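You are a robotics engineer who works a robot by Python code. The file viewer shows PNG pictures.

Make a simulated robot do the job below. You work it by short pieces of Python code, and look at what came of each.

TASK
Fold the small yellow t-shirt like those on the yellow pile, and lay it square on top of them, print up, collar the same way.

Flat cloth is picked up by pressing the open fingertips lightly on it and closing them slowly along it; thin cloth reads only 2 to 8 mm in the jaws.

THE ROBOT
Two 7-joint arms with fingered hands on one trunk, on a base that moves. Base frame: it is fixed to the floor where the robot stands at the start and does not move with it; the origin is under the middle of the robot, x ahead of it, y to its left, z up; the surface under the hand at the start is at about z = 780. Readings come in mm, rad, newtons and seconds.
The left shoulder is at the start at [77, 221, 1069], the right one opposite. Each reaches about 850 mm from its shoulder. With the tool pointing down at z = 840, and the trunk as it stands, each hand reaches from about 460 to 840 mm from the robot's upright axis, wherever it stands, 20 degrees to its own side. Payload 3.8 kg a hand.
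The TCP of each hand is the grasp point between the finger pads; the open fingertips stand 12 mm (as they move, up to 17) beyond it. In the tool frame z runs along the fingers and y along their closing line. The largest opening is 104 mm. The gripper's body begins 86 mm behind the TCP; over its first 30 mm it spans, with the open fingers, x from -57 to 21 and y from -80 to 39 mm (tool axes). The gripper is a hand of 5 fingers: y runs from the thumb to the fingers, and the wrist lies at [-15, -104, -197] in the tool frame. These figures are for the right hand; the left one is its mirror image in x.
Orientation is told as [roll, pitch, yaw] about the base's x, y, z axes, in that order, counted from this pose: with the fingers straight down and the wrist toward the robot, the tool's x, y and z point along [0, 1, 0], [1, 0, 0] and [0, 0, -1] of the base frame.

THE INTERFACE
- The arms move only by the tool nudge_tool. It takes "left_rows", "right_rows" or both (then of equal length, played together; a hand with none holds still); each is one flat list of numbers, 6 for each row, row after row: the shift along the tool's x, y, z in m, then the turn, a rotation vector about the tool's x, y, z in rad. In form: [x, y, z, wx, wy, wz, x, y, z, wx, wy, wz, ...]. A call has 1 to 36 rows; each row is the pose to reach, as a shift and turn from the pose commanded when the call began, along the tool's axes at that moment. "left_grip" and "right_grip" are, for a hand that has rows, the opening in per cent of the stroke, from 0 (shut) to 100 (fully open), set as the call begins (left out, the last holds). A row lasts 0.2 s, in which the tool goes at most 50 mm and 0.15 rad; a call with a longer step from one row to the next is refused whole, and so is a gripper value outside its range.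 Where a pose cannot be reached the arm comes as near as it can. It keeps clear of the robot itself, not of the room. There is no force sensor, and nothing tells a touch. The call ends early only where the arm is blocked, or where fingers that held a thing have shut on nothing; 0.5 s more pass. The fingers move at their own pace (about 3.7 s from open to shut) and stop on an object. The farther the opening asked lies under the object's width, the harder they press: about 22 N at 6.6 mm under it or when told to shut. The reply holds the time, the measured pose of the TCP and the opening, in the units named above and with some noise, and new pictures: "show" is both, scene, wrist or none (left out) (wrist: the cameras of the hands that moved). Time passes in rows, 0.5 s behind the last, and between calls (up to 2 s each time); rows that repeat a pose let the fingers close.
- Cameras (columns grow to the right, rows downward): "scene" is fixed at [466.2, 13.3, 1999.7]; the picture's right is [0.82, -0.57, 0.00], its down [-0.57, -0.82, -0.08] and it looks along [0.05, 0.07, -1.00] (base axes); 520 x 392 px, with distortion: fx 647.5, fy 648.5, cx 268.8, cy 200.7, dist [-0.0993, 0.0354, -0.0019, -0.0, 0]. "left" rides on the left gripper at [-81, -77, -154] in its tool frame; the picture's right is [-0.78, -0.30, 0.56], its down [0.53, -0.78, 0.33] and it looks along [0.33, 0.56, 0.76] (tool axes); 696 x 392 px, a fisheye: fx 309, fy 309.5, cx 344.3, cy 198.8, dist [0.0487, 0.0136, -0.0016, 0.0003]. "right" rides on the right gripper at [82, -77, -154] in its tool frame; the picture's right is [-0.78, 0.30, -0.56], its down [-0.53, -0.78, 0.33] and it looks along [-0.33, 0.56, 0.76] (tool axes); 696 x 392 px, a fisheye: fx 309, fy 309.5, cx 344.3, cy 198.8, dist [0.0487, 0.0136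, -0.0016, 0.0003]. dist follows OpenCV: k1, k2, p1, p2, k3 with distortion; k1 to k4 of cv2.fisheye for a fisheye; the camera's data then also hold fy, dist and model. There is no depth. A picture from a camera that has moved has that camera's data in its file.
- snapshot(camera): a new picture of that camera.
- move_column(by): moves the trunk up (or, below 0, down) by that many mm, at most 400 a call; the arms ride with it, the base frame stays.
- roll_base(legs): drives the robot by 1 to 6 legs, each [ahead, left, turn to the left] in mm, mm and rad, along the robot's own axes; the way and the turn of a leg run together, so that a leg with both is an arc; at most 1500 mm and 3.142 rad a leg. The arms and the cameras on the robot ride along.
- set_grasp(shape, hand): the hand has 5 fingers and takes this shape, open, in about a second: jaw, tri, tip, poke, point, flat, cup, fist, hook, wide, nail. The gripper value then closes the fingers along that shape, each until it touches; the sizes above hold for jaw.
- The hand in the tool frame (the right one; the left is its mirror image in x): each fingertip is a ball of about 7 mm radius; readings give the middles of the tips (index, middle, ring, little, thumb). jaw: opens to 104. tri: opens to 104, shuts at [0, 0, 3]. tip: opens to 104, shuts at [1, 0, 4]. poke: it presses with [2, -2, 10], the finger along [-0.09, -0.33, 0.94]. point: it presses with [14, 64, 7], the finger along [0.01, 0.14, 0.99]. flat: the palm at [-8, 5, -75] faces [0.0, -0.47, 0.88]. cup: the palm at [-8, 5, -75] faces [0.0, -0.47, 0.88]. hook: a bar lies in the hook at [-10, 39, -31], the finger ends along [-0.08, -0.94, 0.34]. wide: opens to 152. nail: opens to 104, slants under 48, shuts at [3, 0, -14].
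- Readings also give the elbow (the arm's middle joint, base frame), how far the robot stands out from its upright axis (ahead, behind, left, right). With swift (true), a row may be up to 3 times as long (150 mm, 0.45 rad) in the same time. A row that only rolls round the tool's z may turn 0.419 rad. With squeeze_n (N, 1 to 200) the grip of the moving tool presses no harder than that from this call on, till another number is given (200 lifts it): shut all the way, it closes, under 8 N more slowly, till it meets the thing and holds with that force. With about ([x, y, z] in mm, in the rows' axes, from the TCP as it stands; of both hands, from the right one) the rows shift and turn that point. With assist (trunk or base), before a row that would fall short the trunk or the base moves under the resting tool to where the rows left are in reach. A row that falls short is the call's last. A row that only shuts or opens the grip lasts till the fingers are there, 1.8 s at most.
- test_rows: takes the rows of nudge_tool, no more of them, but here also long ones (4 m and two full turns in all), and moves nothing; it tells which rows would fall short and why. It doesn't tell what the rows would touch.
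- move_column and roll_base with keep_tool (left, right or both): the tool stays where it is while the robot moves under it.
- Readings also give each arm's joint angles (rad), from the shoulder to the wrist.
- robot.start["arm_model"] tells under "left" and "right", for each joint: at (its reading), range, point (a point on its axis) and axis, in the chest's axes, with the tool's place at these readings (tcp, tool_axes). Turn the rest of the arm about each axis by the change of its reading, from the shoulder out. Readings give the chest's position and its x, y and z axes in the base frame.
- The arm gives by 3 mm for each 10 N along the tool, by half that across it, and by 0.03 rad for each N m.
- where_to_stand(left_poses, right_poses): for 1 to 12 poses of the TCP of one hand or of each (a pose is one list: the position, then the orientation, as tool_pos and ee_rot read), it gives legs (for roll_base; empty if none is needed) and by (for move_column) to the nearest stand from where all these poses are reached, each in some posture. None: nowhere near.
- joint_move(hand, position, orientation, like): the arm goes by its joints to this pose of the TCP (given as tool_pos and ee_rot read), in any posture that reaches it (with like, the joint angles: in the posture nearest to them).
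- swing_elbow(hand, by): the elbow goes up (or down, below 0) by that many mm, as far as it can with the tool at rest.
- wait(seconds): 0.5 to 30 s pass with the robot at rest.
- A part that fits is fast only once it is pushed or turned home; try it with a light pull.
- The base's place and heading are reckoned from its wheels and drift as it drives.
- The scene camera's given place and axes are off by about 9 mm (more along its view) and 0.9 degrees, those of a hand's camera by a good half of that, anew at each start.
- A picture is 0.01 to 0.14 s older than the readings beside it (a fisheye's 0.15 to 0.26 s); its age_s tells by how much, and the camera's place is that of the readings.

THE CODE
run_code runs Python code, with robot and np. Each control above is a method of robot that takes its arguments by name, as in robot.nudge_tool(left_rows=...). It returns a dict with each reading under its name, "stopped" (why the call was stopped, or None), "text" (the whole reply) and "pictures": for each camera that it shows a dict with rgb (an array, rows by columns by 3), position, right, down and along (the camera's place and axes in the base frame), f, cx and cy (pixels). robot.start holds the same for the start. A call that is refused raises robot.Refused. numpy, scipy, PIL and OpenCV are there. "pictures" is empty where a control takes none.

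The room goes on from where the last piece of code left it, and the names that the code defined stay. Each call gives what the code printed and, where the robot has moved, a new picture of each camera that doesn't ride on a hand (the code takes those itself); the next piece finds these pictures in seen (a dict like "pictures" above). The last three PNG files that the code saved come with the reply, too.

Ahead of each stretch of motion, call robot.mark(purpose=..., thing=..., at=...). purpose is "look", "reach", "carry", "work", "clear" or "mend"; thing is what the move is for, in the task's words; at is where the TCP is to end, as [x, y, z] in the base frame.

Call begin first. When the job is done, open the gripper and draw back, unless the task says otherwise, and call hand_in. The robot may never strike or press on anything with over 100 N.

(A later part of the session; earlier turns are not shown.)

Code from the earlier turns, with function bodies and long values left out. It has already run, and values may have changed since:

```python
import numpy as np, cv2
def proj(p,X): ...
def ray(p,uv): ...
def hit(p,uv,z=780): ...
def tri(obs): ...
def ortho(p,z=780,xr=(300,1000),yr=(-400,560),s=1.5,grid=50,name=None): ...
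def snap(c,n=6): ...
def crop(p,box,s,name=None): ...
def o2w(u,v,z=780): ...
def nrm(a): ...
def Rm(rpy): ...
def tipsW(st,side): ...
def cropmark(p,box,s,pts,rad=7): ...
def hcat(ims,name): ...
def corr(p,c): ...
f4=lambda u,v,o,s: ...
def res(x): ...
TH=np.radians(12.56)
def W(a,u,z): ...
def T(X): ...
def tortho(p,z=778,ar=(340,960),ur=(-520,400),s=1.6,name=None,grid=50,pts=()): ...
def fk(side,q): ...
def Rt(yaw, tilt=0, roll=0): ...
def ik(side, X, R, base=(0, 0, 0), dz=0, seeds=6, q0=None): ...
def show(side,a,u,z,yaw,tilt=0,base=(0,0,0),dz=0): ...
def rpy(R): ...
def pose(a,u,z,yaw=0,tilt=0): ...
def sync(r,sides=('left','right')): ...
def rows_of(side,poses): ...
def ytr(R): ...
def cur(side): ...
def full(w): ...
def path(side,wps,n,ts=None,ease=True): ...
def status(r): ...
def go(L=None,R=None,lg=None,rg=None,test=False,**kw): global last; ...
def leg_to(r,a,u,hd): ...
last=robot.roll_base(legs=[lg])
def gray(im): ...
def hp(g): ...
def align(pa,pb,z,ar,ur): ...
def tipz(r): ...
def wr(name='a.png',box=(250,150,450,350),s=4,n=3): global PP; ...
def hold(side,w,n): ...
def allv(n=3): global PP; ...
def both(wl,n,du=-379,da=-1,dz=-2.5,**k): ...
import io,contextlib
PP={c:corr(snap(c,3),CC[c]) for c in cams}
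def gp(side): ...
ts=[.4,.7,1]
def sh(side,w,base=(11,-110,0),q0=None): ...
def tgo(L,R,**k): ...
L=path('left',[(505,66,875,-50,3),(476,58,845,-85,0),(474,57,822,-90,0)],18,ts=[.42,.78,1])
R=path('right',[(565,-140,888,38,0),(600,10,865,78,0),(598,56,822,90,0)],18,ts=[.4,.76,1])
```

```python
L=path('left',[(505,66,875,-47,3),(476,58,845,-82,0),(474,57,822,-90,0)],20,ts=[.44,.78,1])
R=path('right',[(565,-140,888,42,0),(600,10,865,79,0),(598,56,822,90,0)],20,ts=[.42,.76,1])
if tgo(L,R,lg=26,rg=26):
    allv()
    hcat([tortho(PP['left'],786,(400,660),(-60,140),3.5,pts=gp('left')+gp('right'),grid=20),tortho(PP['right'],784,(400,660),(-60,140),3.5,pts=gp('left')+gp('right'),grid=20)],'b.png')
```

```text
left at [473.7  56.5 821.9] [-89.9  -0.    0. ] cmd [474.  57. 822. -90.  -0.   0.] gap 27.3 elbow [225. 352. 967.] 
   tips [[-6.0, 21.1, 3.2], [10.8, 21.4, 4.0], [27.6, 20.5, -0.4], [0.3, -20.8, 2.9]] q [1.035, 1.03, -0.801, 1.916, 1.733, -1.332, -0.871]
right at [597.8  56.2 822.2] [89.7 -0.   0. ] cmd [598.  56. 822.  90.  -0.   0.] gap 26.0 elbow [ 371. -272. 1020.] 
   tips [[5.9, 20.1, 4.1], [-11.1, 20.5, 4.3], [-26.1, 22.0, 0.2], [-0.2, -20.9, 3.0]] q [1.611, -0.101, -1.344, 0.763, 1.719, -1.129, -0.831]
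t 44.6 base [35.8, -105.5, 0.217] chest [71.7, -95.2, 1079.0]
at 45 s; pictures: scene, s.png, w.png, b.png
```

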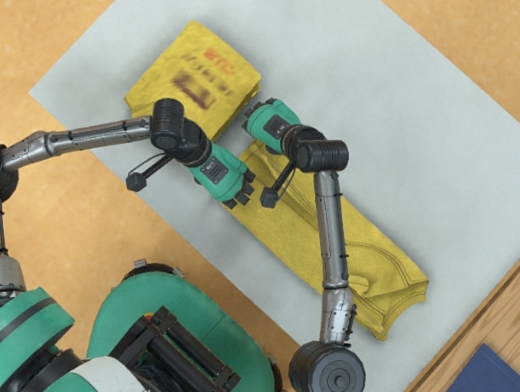

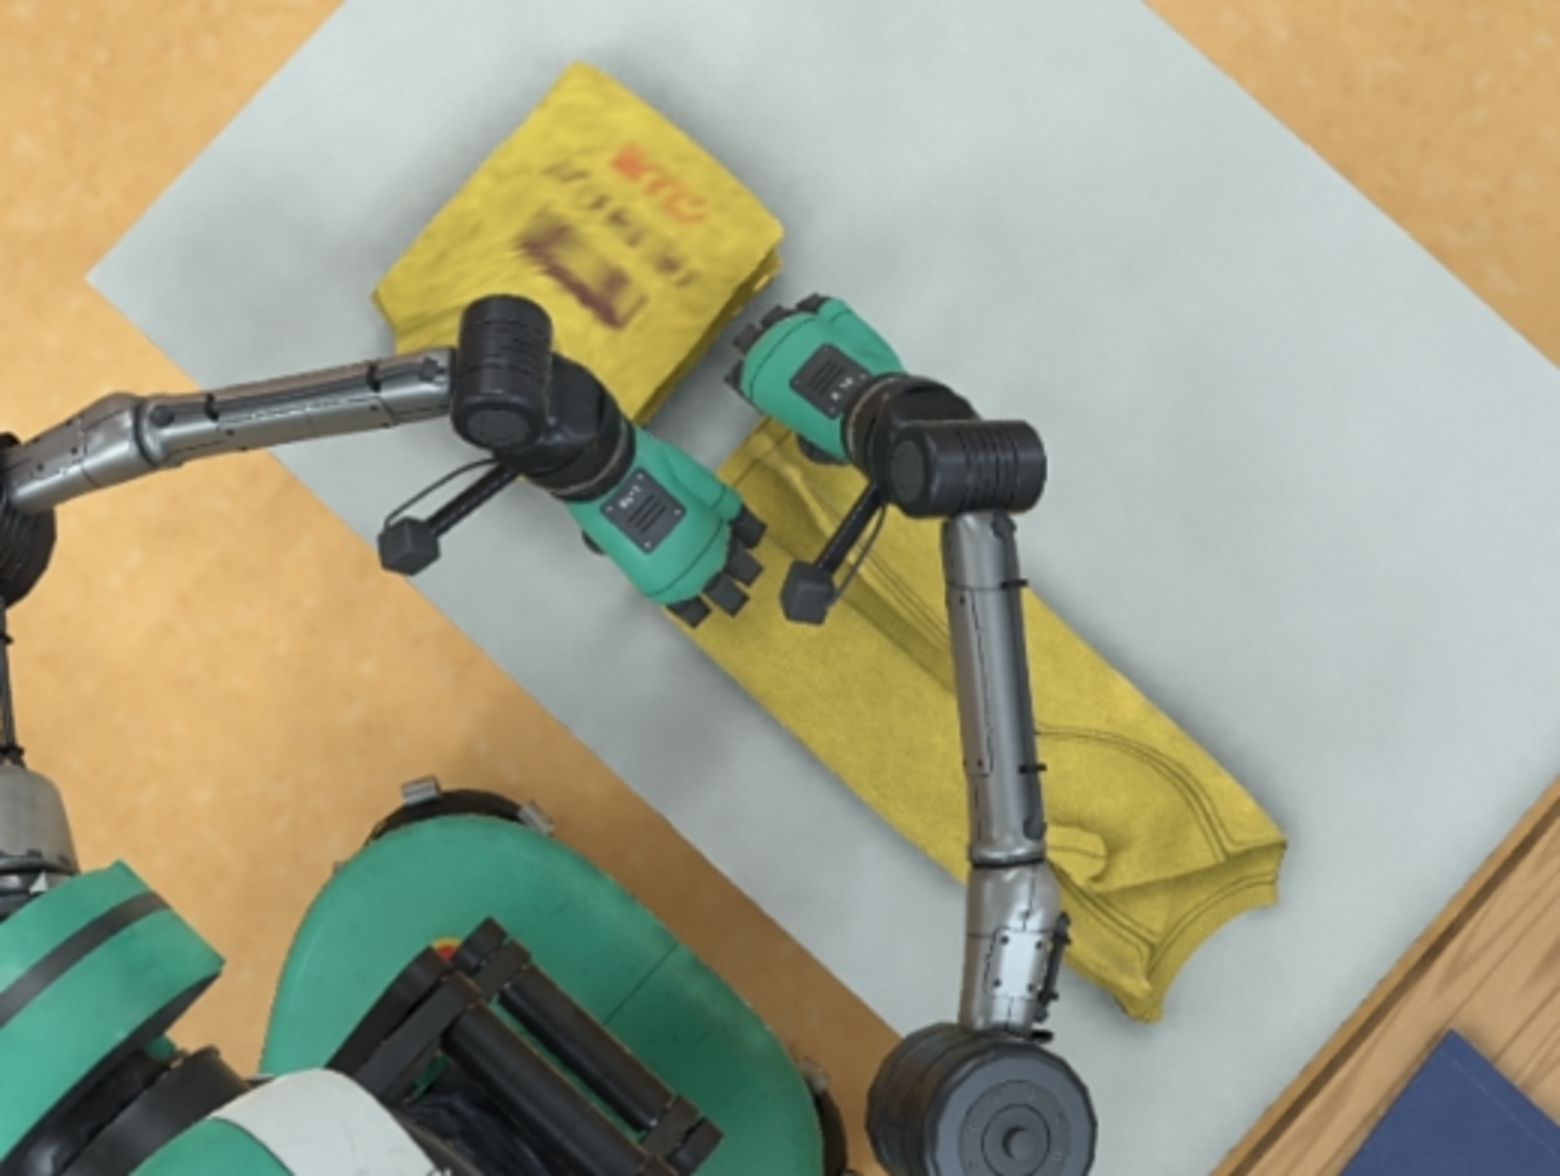

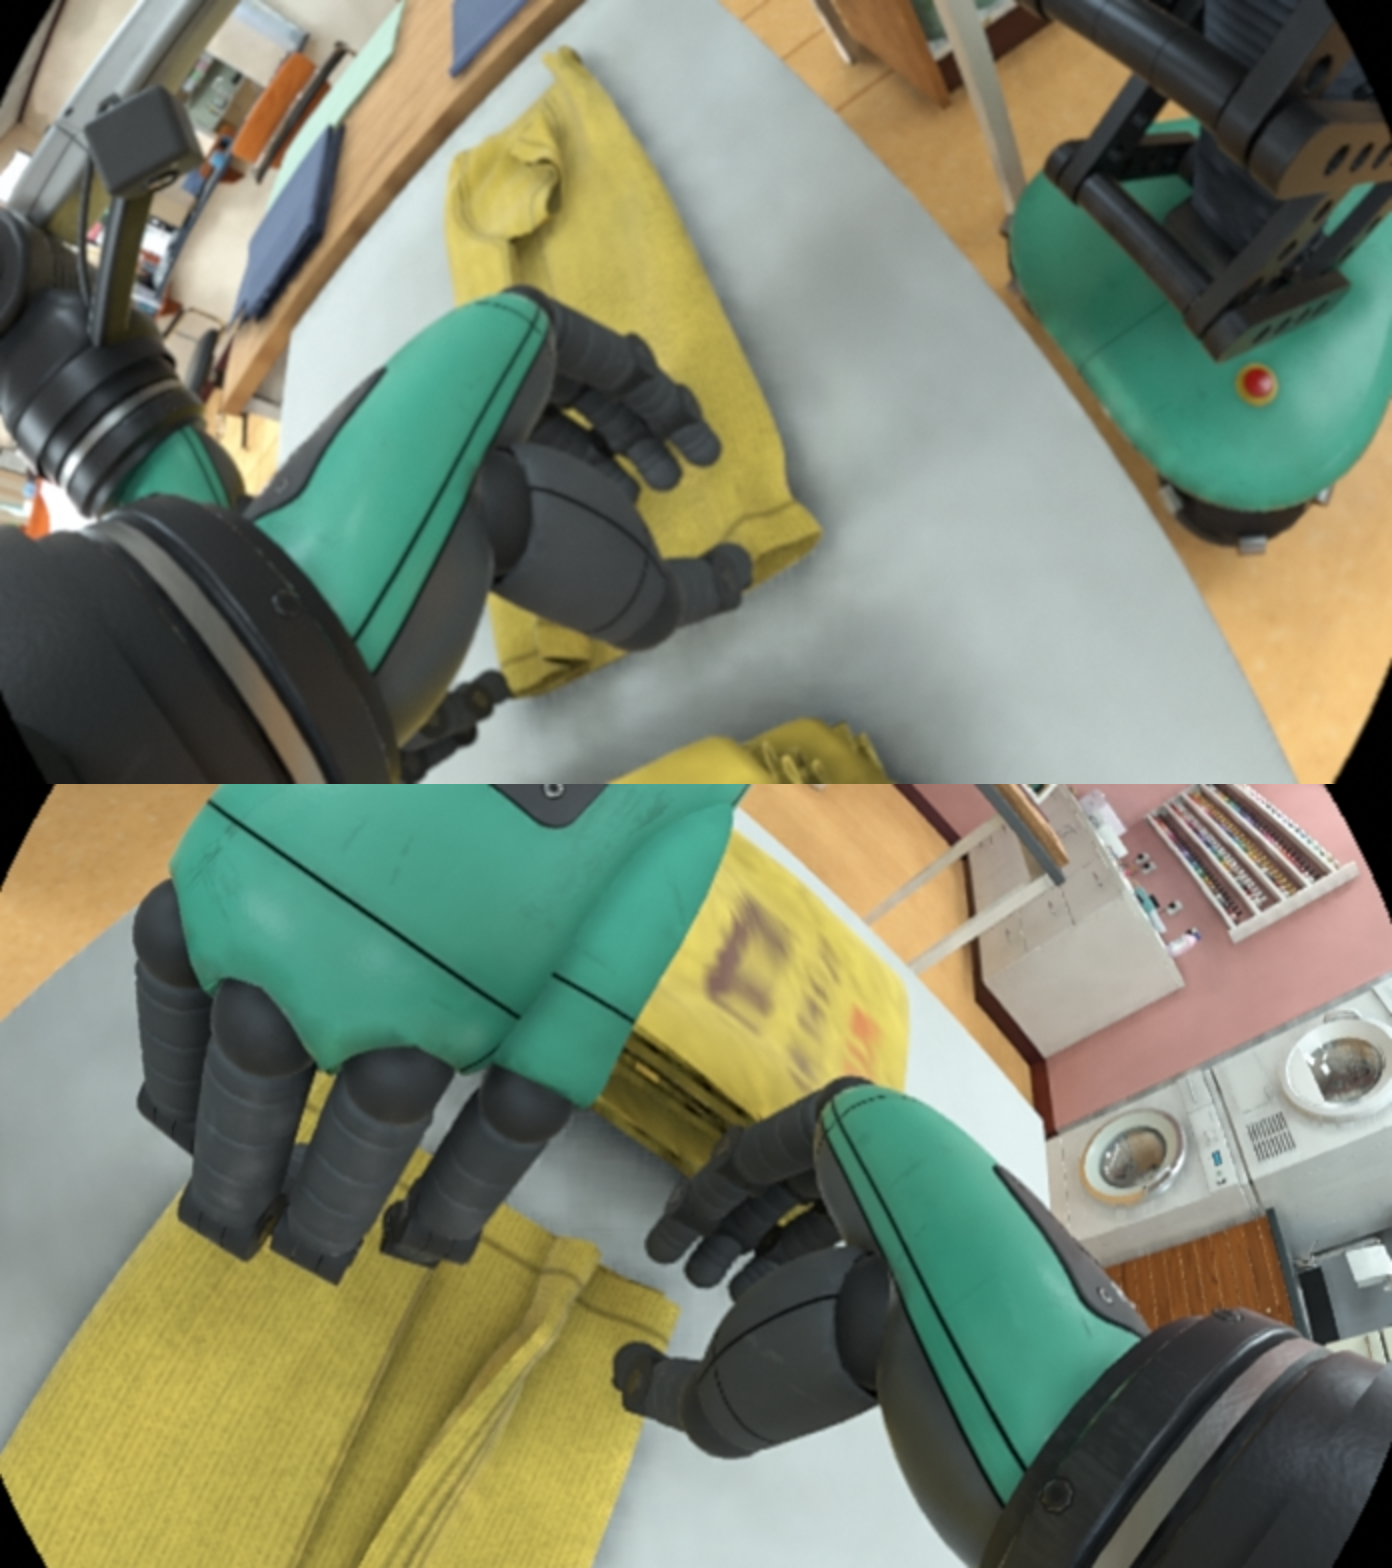

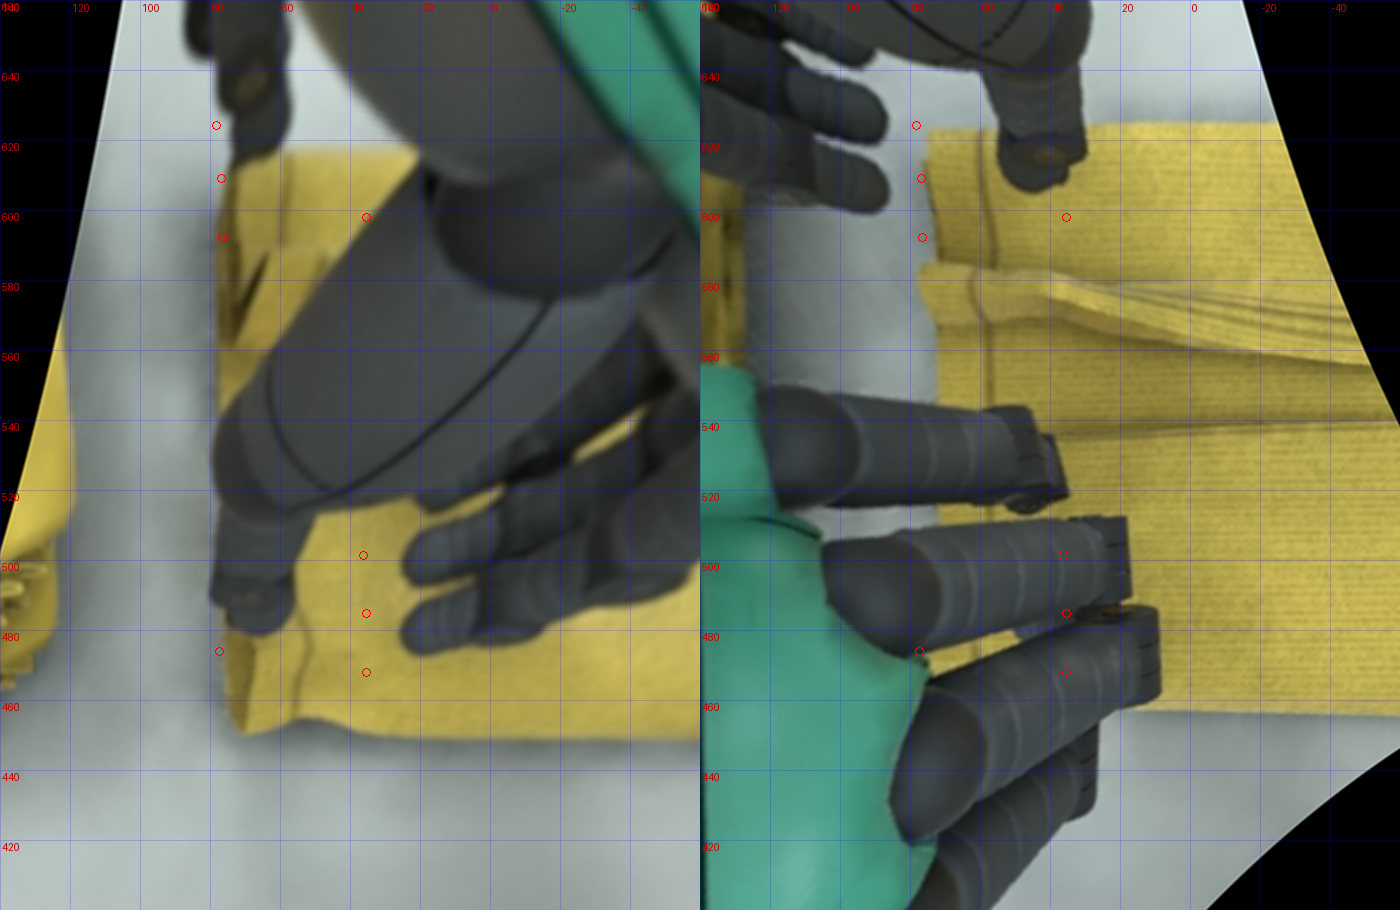

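```python
go(path('left',[(472,55,788.5,-90,0)],4),path('right',[(600,54,786,90,1)],4)); tipz(last)
zl=T(last['left_tool_pos'])[2]; zr=T(last['right_tool_pos'])[2]
zl=min(788.5,zl-2); zr=min(786,zr-2); print(zl,zr)
wl=(472,41,zl,-90,0); wr_=(600,42,zr,90,1)
go(path('left',[wl],5,ease=False)+hold('left',wl,3),path('right',[wr_],5,ease=False)+hold('right',wr_,3),lg=0,rg=0); tipz(last)
wr()
```

```text
left at [471.9  54.  792.9] [-89.7   0.4   0.4] cmd [472.   55.  788.5 -90.   -0.    0. ] gap 27.3 elbow [220. 351. 959.] 
   tips [[-5.7, 18.3, 4.7], [10.9, 19.0, 3.3], [27.6, 20.5, -0.4], [0.3, -20.8, 2.9]] q [0.981, 1.026, -0.824, 1.906, 1.702, -1.271, -0.911]
right at [599.8  53.7 789.8] [90.1  0.8 -0.2] cmd [600.  54. 786.  90.   1.   0.] gap 26.5 elbow [ 369. -270. 1015.] 
   tips [[5.9, 20.1, 4.1], [-11.1, 20.5, 4.3], [-26.1, 22.0, 0.2], [-1.0, -21.7, 2.1]] q [1.606, -0.108, -1.47, 0.71, 1.855, -1.047, -0.918]
t 45.9 base [35.8, -105.5, 0.217] chest [70.7, -96.1, 1078.7]
tip bottoms {'left': [781.3, 782.8, 786.6, 782.9], 'right': [779.0, 778.8, 783.0, 780.4]}
788.5 786
left at [471.9  40.1 792.7] [-89.9   0.2   0.4] cmd [472.   41.  788.5 -90.   -0.    0. ] gap 0.0 elbow [226. 344. 954.] 
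   tips [[-5.8, 2.4, 4.2], [10.5, 2.9, 3.3], [27.1, -0.1, 0.6], [0.1, -13.3, 2.3]] q [0.995, 0.993, -0.838, 1.913, 1.67, -1.274, -0.873]
right at [599.7  43.1 790.9] [90.2  1.3  0. ] cmd [600.  42. 786.  90.   1.   0.] gap 0.0 elbow [ 372. -284. 1013.] 
   tips [[4.8, 5.8, 4.7], [-12.4, 7.7, 5.3], [-26.8, -2.1, 0.7], [-1.1, -10.3, 3.7]] q [1.6, -0.058, -1.461, 0.77, 1.854, -1.047, -0.909]
t 47.9 base [35.8, -105.5, 0.217] chest [70.8, -96.0, 1078.4]
tip bottoms {'left': [781.5, 782.5, 785.3, 783.3], 'right': [779.3, 778.8, 783.2, 780.0]}
at 48 s; pictures: scene, a.png
```

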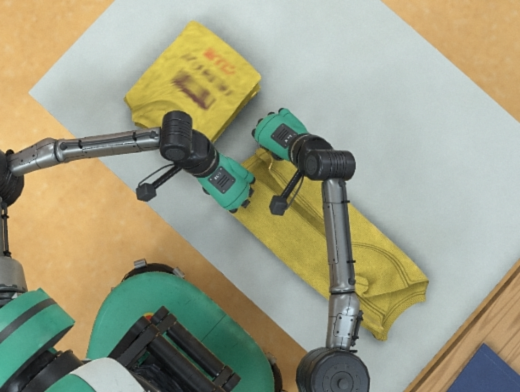

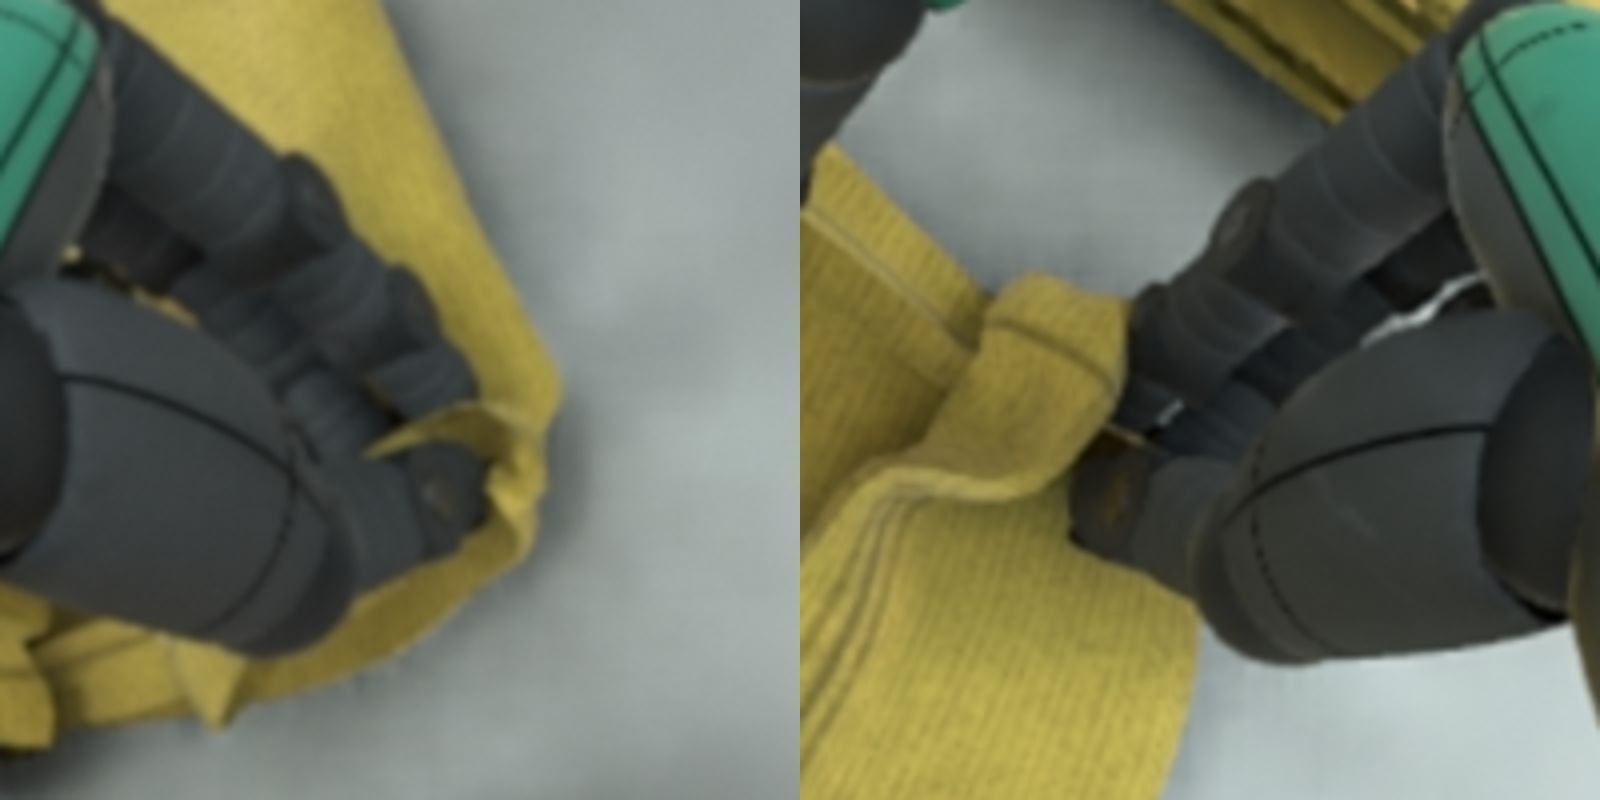

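```python
robot.mark(purpose='work',thing='small yellow t-shirt',at=[float(v) for v in W(474,-305,812)])
L=path('left',[(472,36,815,-90,0),(472,18,850,-90,-2)],5); R=path('right',[(600,37,813,90,1),(600,19,848,90,3)],5)
tgo(L,R); allv()
```

```text
left at [471.8  17.3 850.1] [-90.   -1.9   0. ] cmd [472.  18. 850. -90.  -2.   0.] gap 0.0 elbow [254. 333. 967.] 
   tips [[-3.9, 3.2, 4.2], [11.1, 2.2, 4.7], [27.1, -0.1, 0.6], [0.2, -11.0, 3.1]] q [1.148, 0.93, -0.845, 1.951, 1.674, -1.391, -0.707]
right at [600.7  18.6 849.2] [89.9  3.  -0.1] cmd [600.  19. 848.  90.   3.   0.] gap 0.0 elbow [ 379. -325. 1037.] 
   tips [[4.8, 5.8, 4.7], [-12.4, 7.7, 5.3], [-27.7, 0.0, 0.0], [-1.1, -10.3, 3.7]] q [1.686, 0.082, -1.442, 0.956, 1.895, -1.084, -0.827]
t 49.6 base [35.8, -105.5, 0.217] chest [72.0, -95.3, 1077.7]
at 50 s; pictures: scene, s.png, w.png
```

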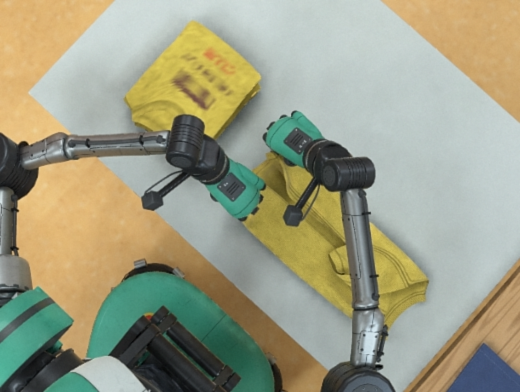

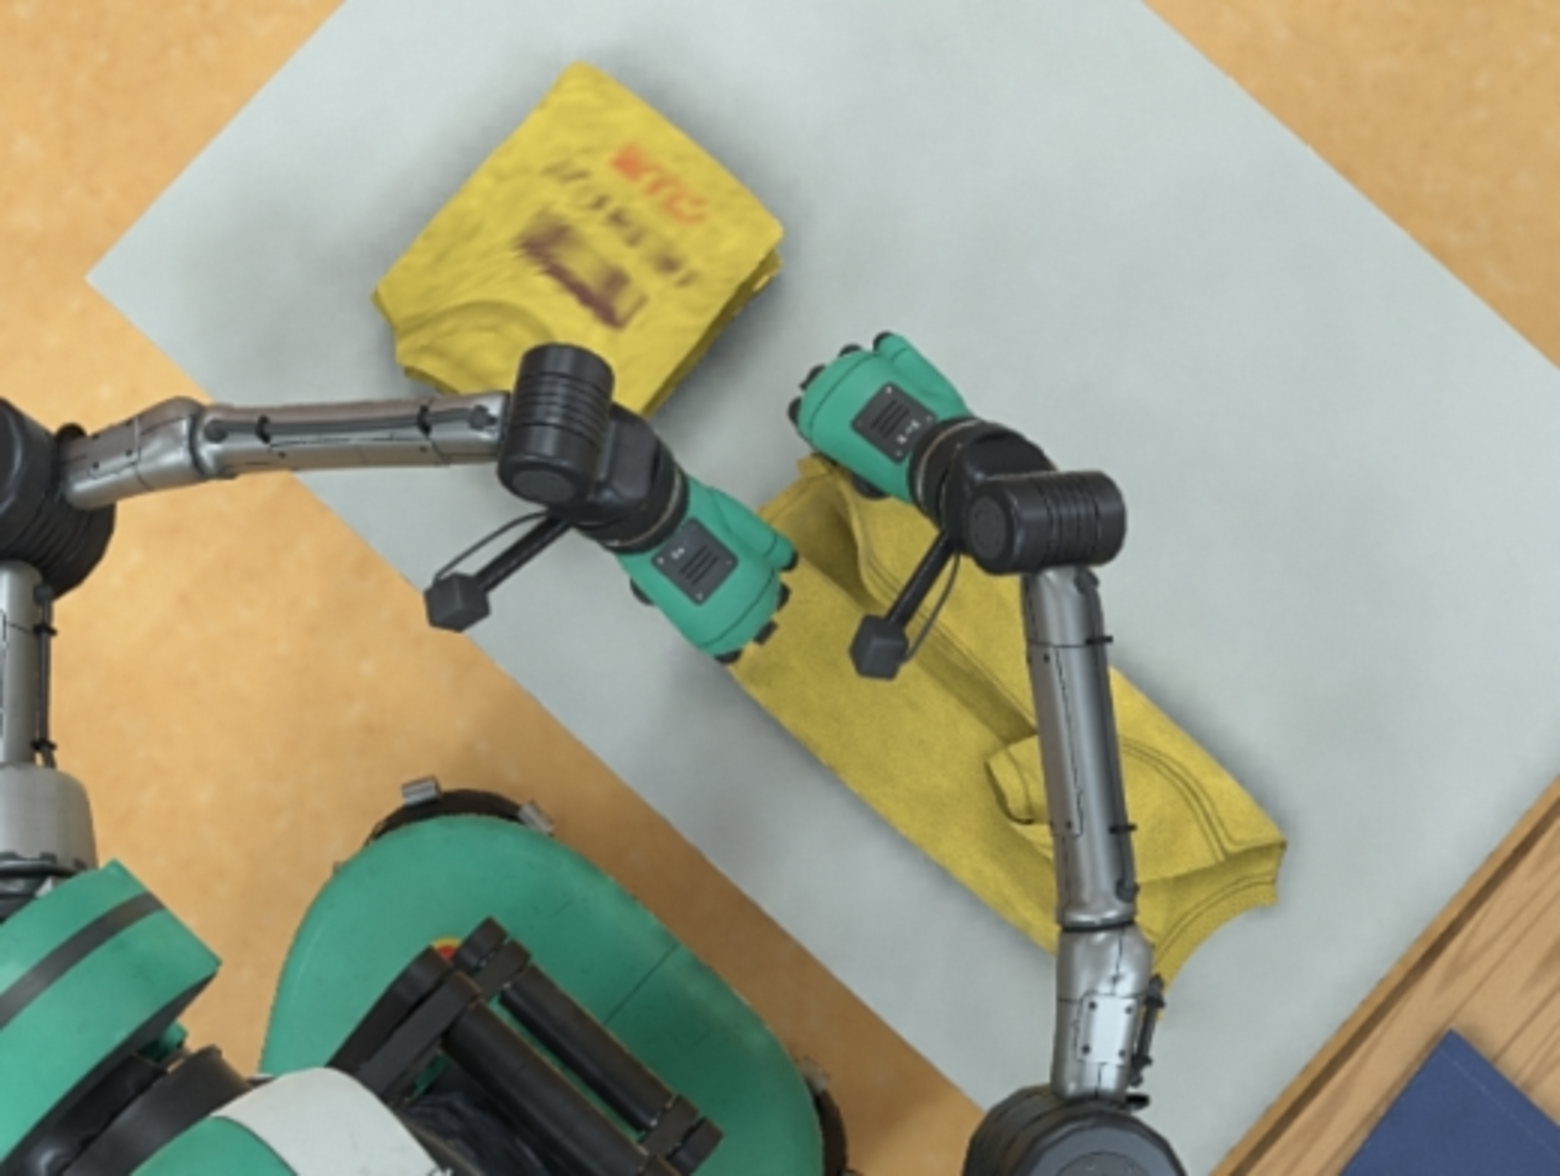

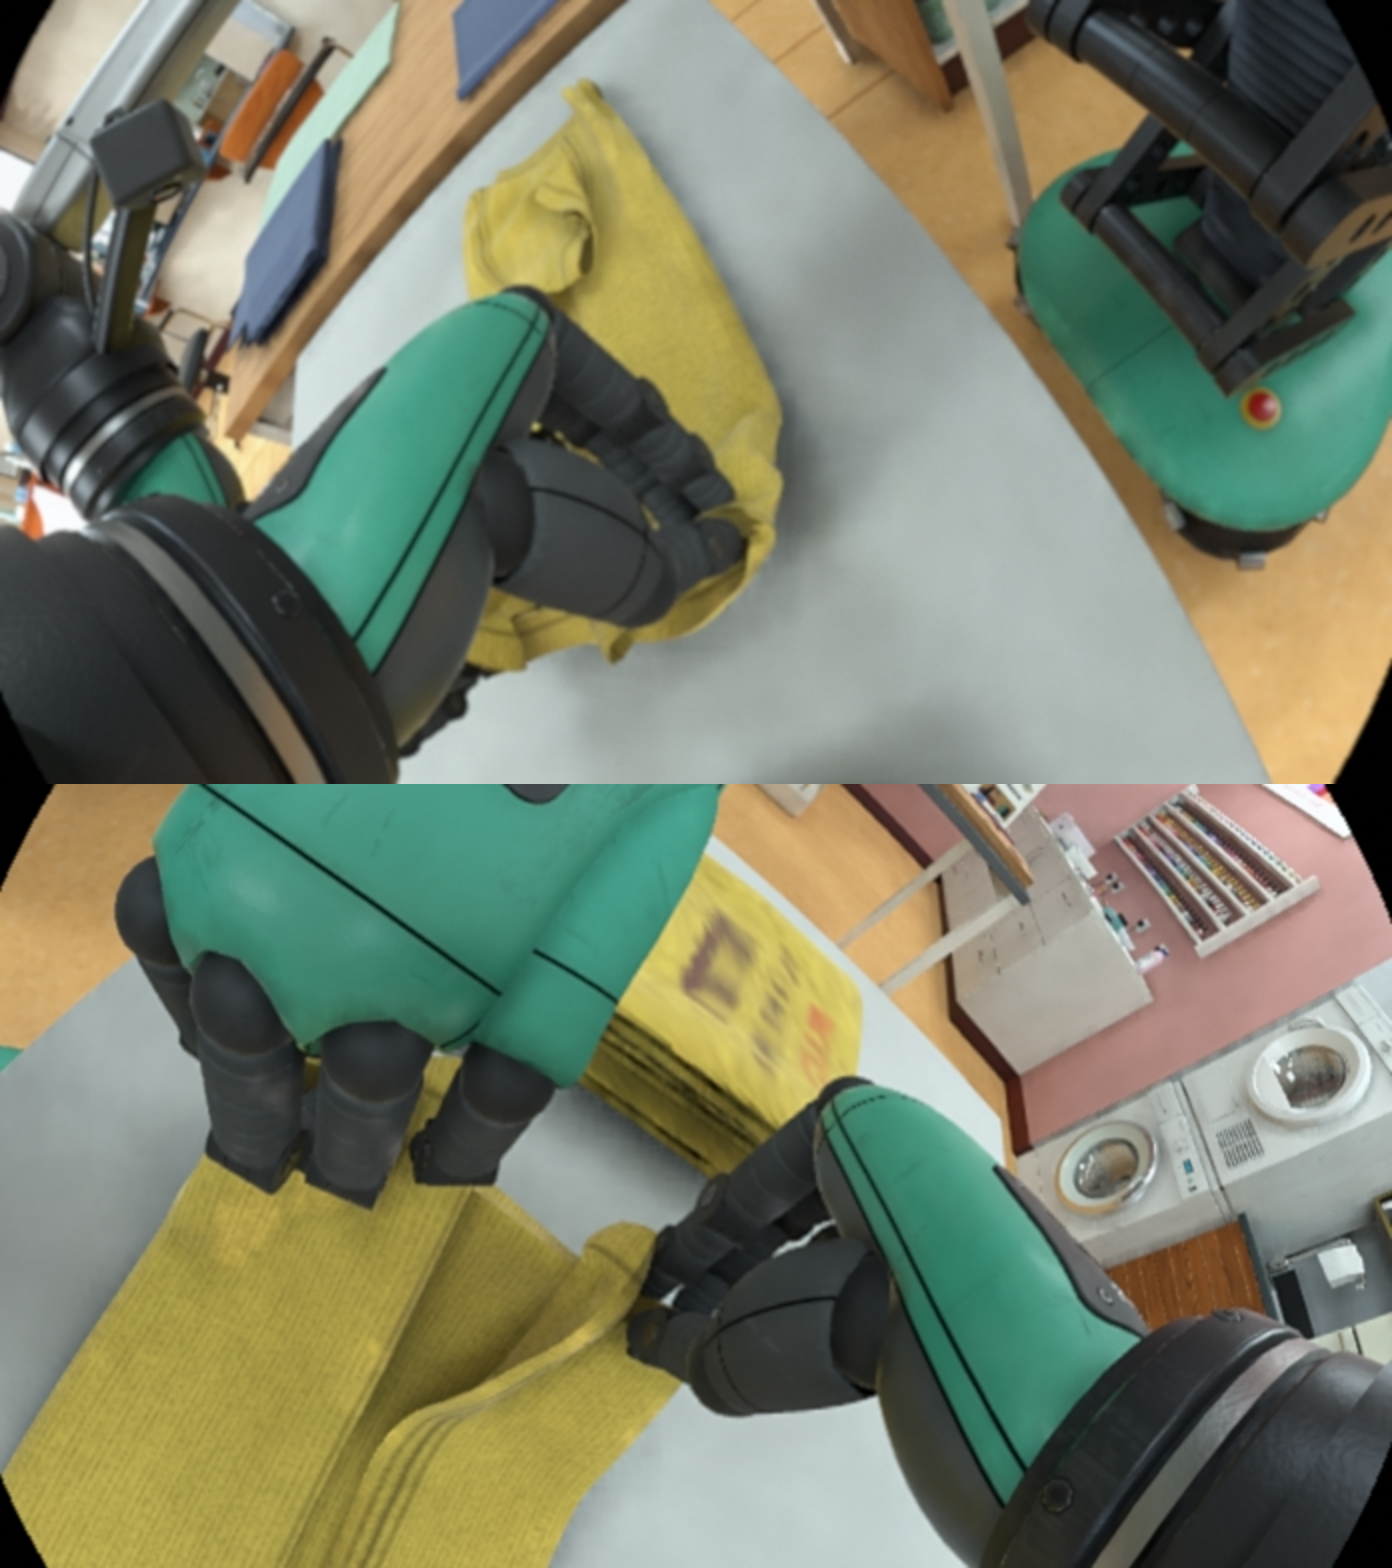

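```python
ts=[.24,.48,.72,1]
L=path('left',[(472,-50,908,-90,-5),(472,-135,937,-90,-8),(473,-220,908,-89,-12),(474,-288,842,-88,-14)],17,ts=ts)
R=path('right',[(600,-49,906,90,7),(600,-134,935,90,11),(600,-219,906,90,16),(599,-287,840,90,19)],17,ts=ts)
if tgo(L,R): allv(); tortho(PP['scene'],795,(400,700),(-420,0),3.4,name='b.png',grid=25)
```

```text
left at [ 474.1 -288.3  841.4] [-87.8 -14.2   0.2] cmd [ 474. -288.  842.  -88.  -14.    0.] gap 0.0 elbow [ 372.   71. 1008.] 
   tips [[-4.2, 2.6, 3.5], [11.1, 2.2, 4.7], [27.1, -0.1, 0.6], [0.2, -11.0, 3.1]] q [1.564, -0.042, -1.319, 1.314, 1.354, -1.365, -0.234]
right at [ 599.2 -287.7  839.8] [90.1 19.  -0.3] cmd [ 599. -287.  840.   90.   19.    0.] gap 0.0 elbow [ 293. -526.  997.] 
   tips [[4.5, 7.1, 4.9], [-12.0, 7.0, 6.7], [-27.7, 0.0, 0.0], [-0.6, -9.0, 4.3]] q [1.408, 0.824, -1.152, 1.204, 2.229, -1.312, -1.379]
t 53.5 base [35.8, -105.5, 0.217] chest [72.0, -95.7, 1079.3]
at 54 s; pictures: scene, s.png, w.png, b.png
```

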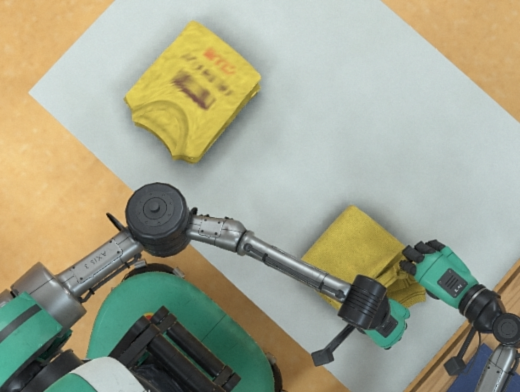

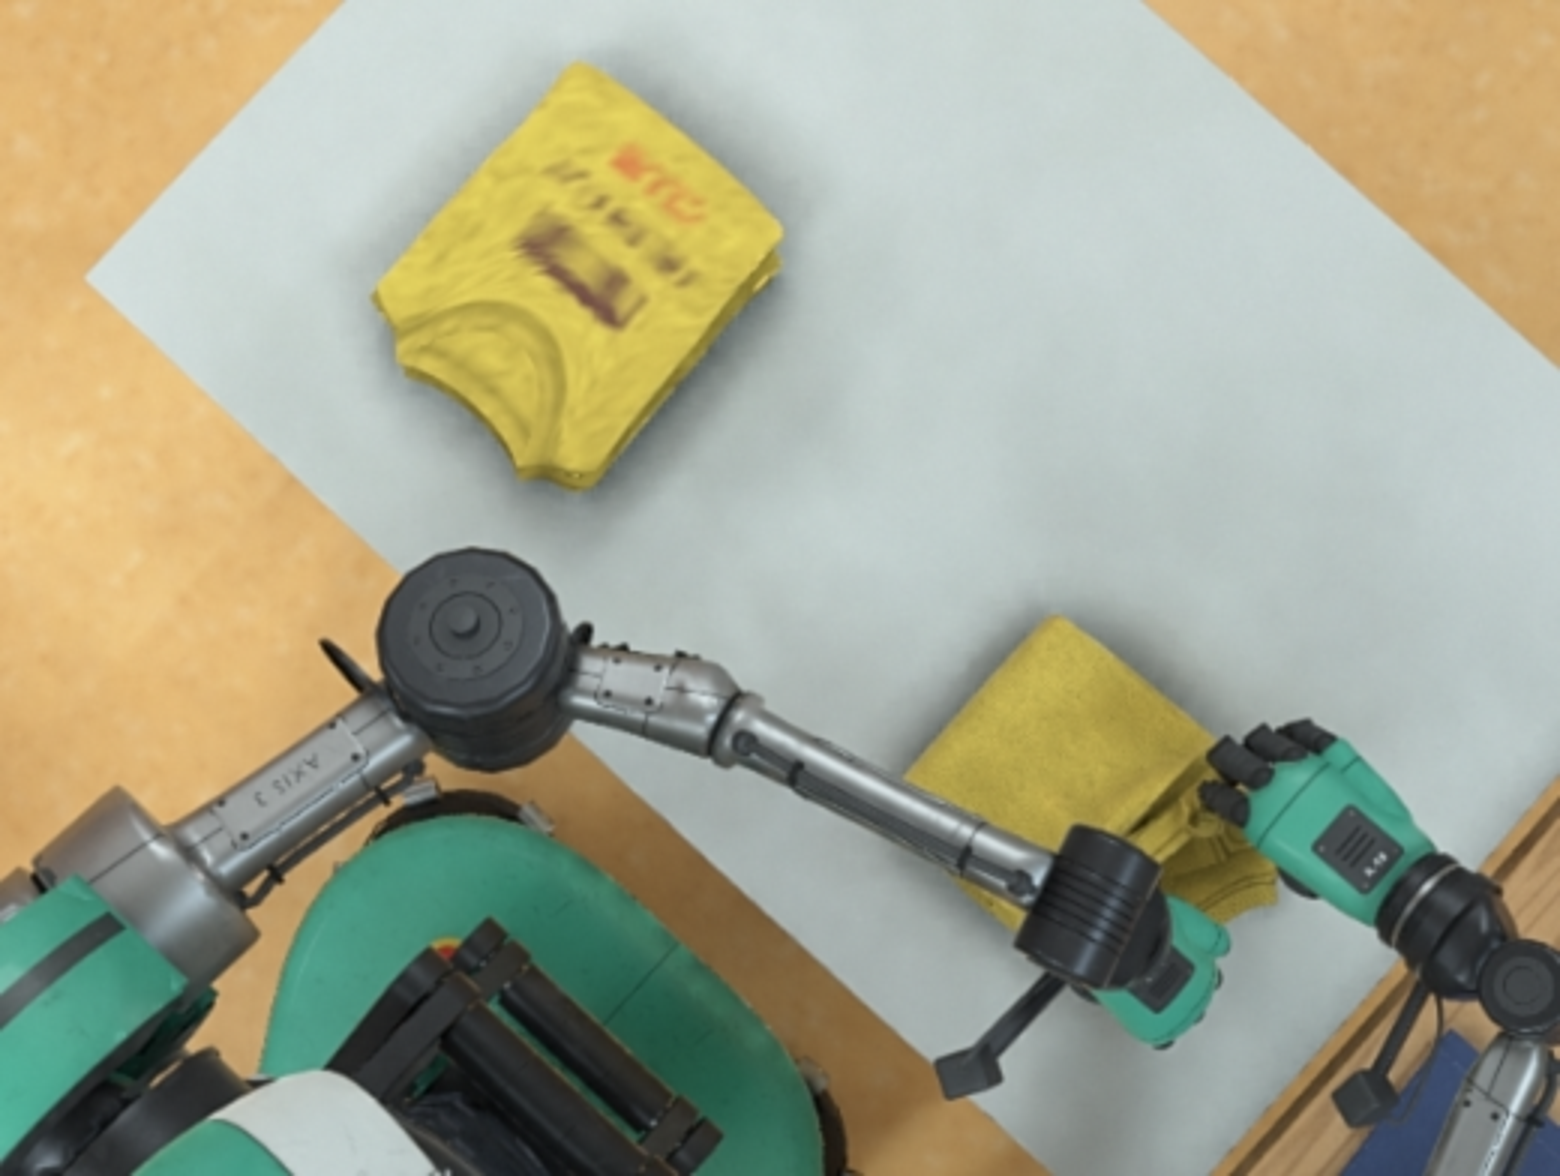

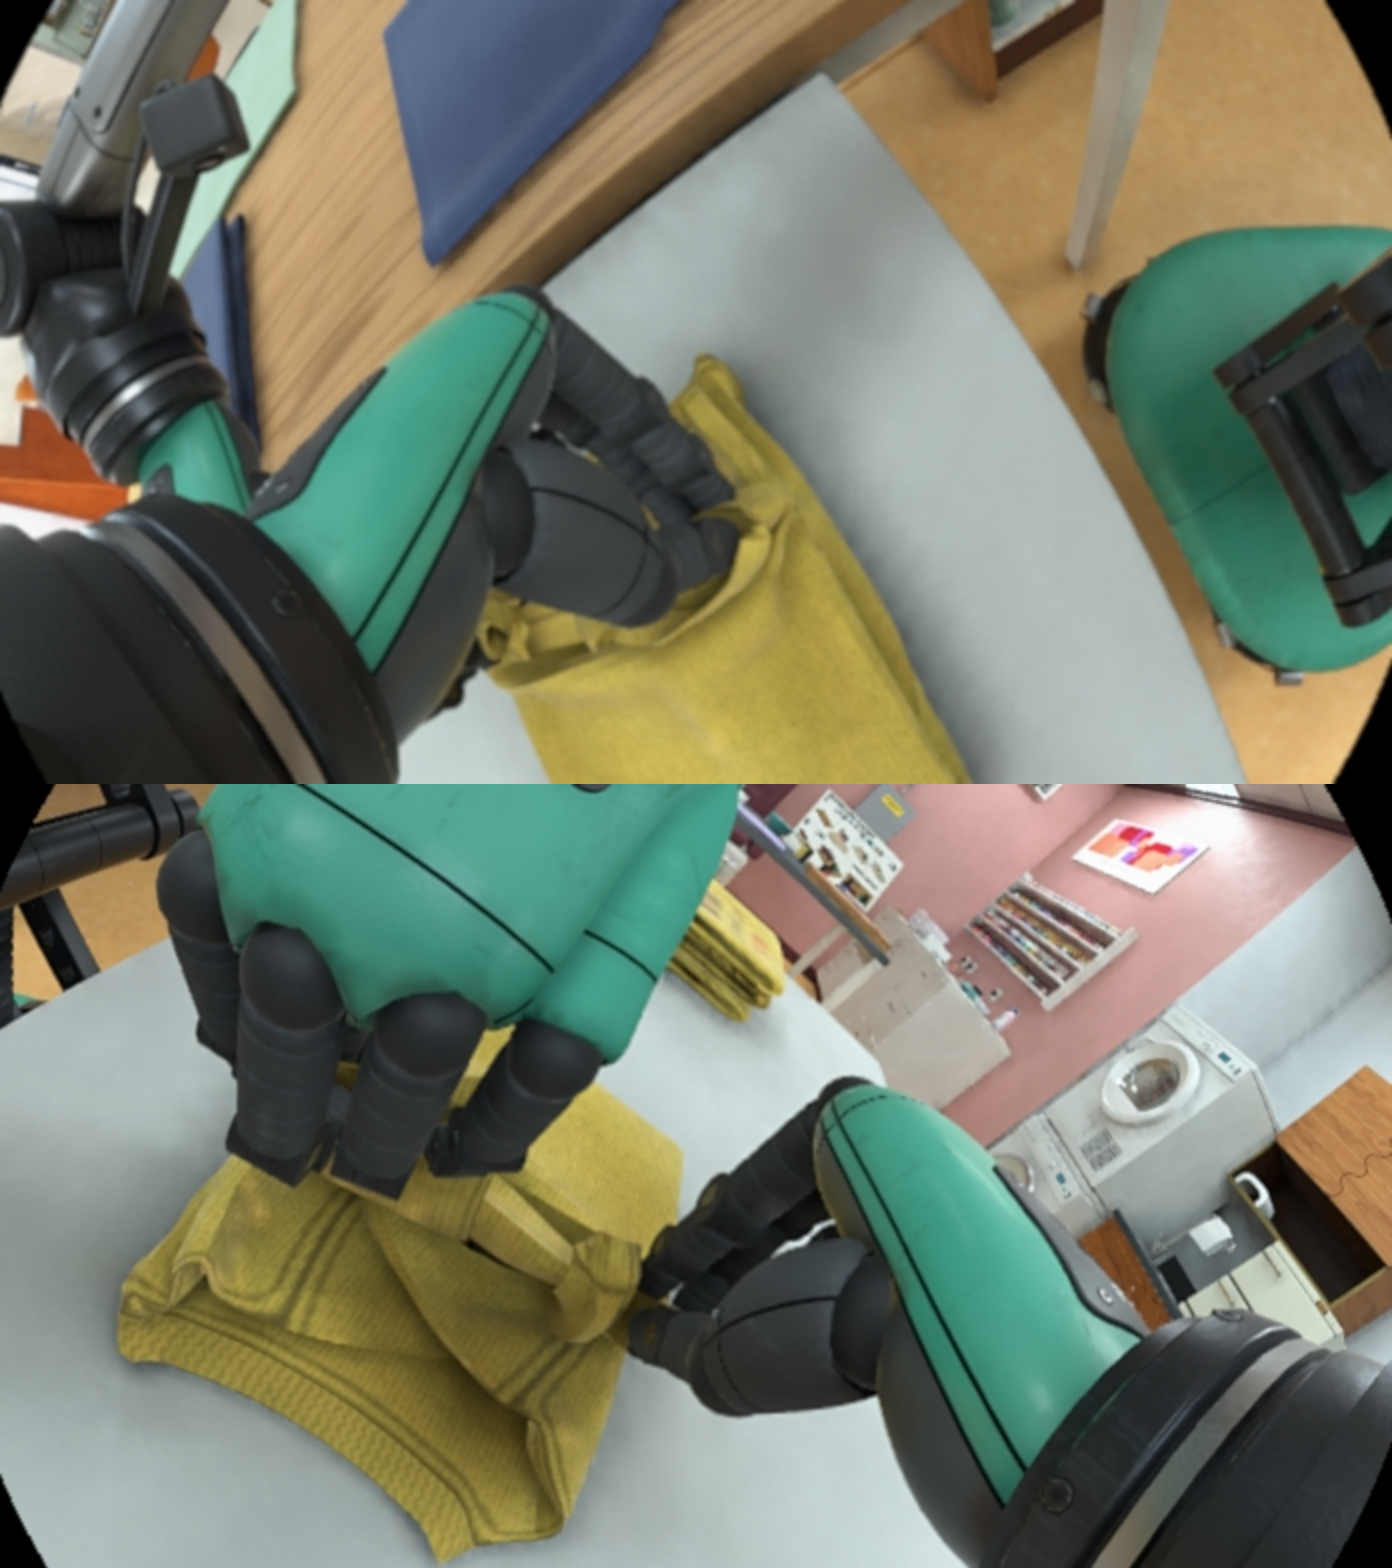

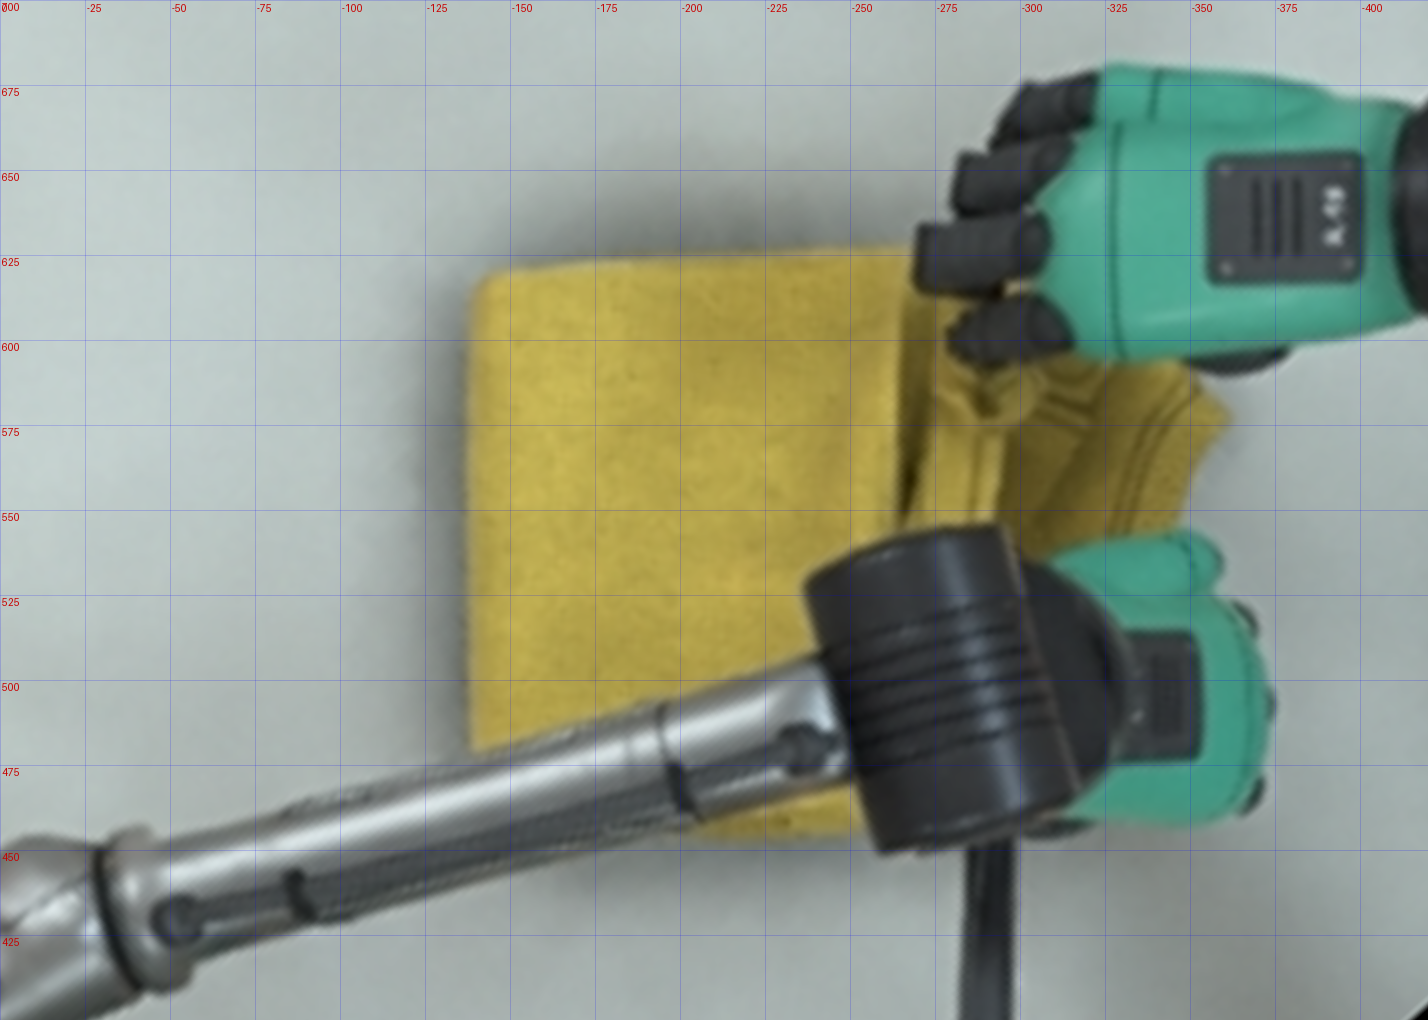

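```python
ok=tgo(path('left',[(474,-309,813,-87,-19)],4),path('right',[(598,-309,811,90,27)],4))
if ok:
    robot.mark(purpose='clear',thing='small yellow t-shirt',at=[float(v) for v in W(480,-340,900)])
    ts=[.33,.62,1]
    L=path('left',[(474,-322,816,-87,-17),(474,-352,822,-86,-12),(474,-350,890,-82,-2)],12,ts=ts,ease=False)
    R=path('right',[(598,-324,816,90,27),(598,-355,821,90,24),(605,-362,892,85,12)],12,ts=ts,ease=False)
    if tgo(L,R,lg=24,rg=24): allv()
```

```text
left at [ 473.7 -308.8  812.9] [-87.3 -19.    0.1] cmd [ 474. -309.  813.  -87.  -19.   -0.] gap 0.0 elbow [ 368.   34. 1028.] 
   tips [[-4.0, 1.5, 3.4], [11.1, 2.2, 4.7], [27.1, -0.1, 0.6], [0.2, -11.0, 3.1]] q [1.648, -0.168, -1.485, 1.131, 1.456, -1.299, -0.241]
right at [ 597.6 -309.4  810.5] [90.1 27.  -0.2] cmd [ 598. -309.  811.   90.   27.    0.] gap 0.0 elbow [ 286. -524.  976.] 
   tips [[4.5, 7.1, 4.9], [-11.8, 8.0, 6.1], [-27.7, 0.0, 0.0], [-0.6, -9.0, 4.3]] q [1.302, 0.81, -1.094, 1.063, 2.351, -1.368, -1.566]
t 56.4 base [35.8, -105.5, 0.217] chest [71.4, -95.5, 1079.0]
left at [ 473.8 -349.8  889.1] [-82.1  -2.1   0.1] cmd [ 474. -350.  890.  -82.   -2.    0.] gap 26.2 elbow [ 379.   62. 1069.] 
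   tips [[-6.5, 20.1, 3.3], [10.9, 19.5, 3.5], [27.8, 19.4, 0.2], [-0.5, -20.7, 3.3]] q [1.801, -0.066, -1.497, 1.295, 1.588, -1.031, -0.08]
right at [ 604.8 -362.4  891.5] [84.7 12.2  0. ] cmd [ 605. -362.  892.   85.   12.    0.] gap 26.7 elbow [ 282. -547. 1030.] 
   tips [[5.7, 19.8, 4.0], [-11.0, 19.9, 4.0], [-28.2, 19.9, -0.4], [0.2, -20.5, 2.0]] q [1.553, 0.923, -1.171, 1.182, 2.173, -1.424, -1.279]
t 59.4 base [35.8, -105.4, 0.217] chest [72.2, -95.5, 1077.5]
at 59 s; pictures: scene, s.png, w.png
```

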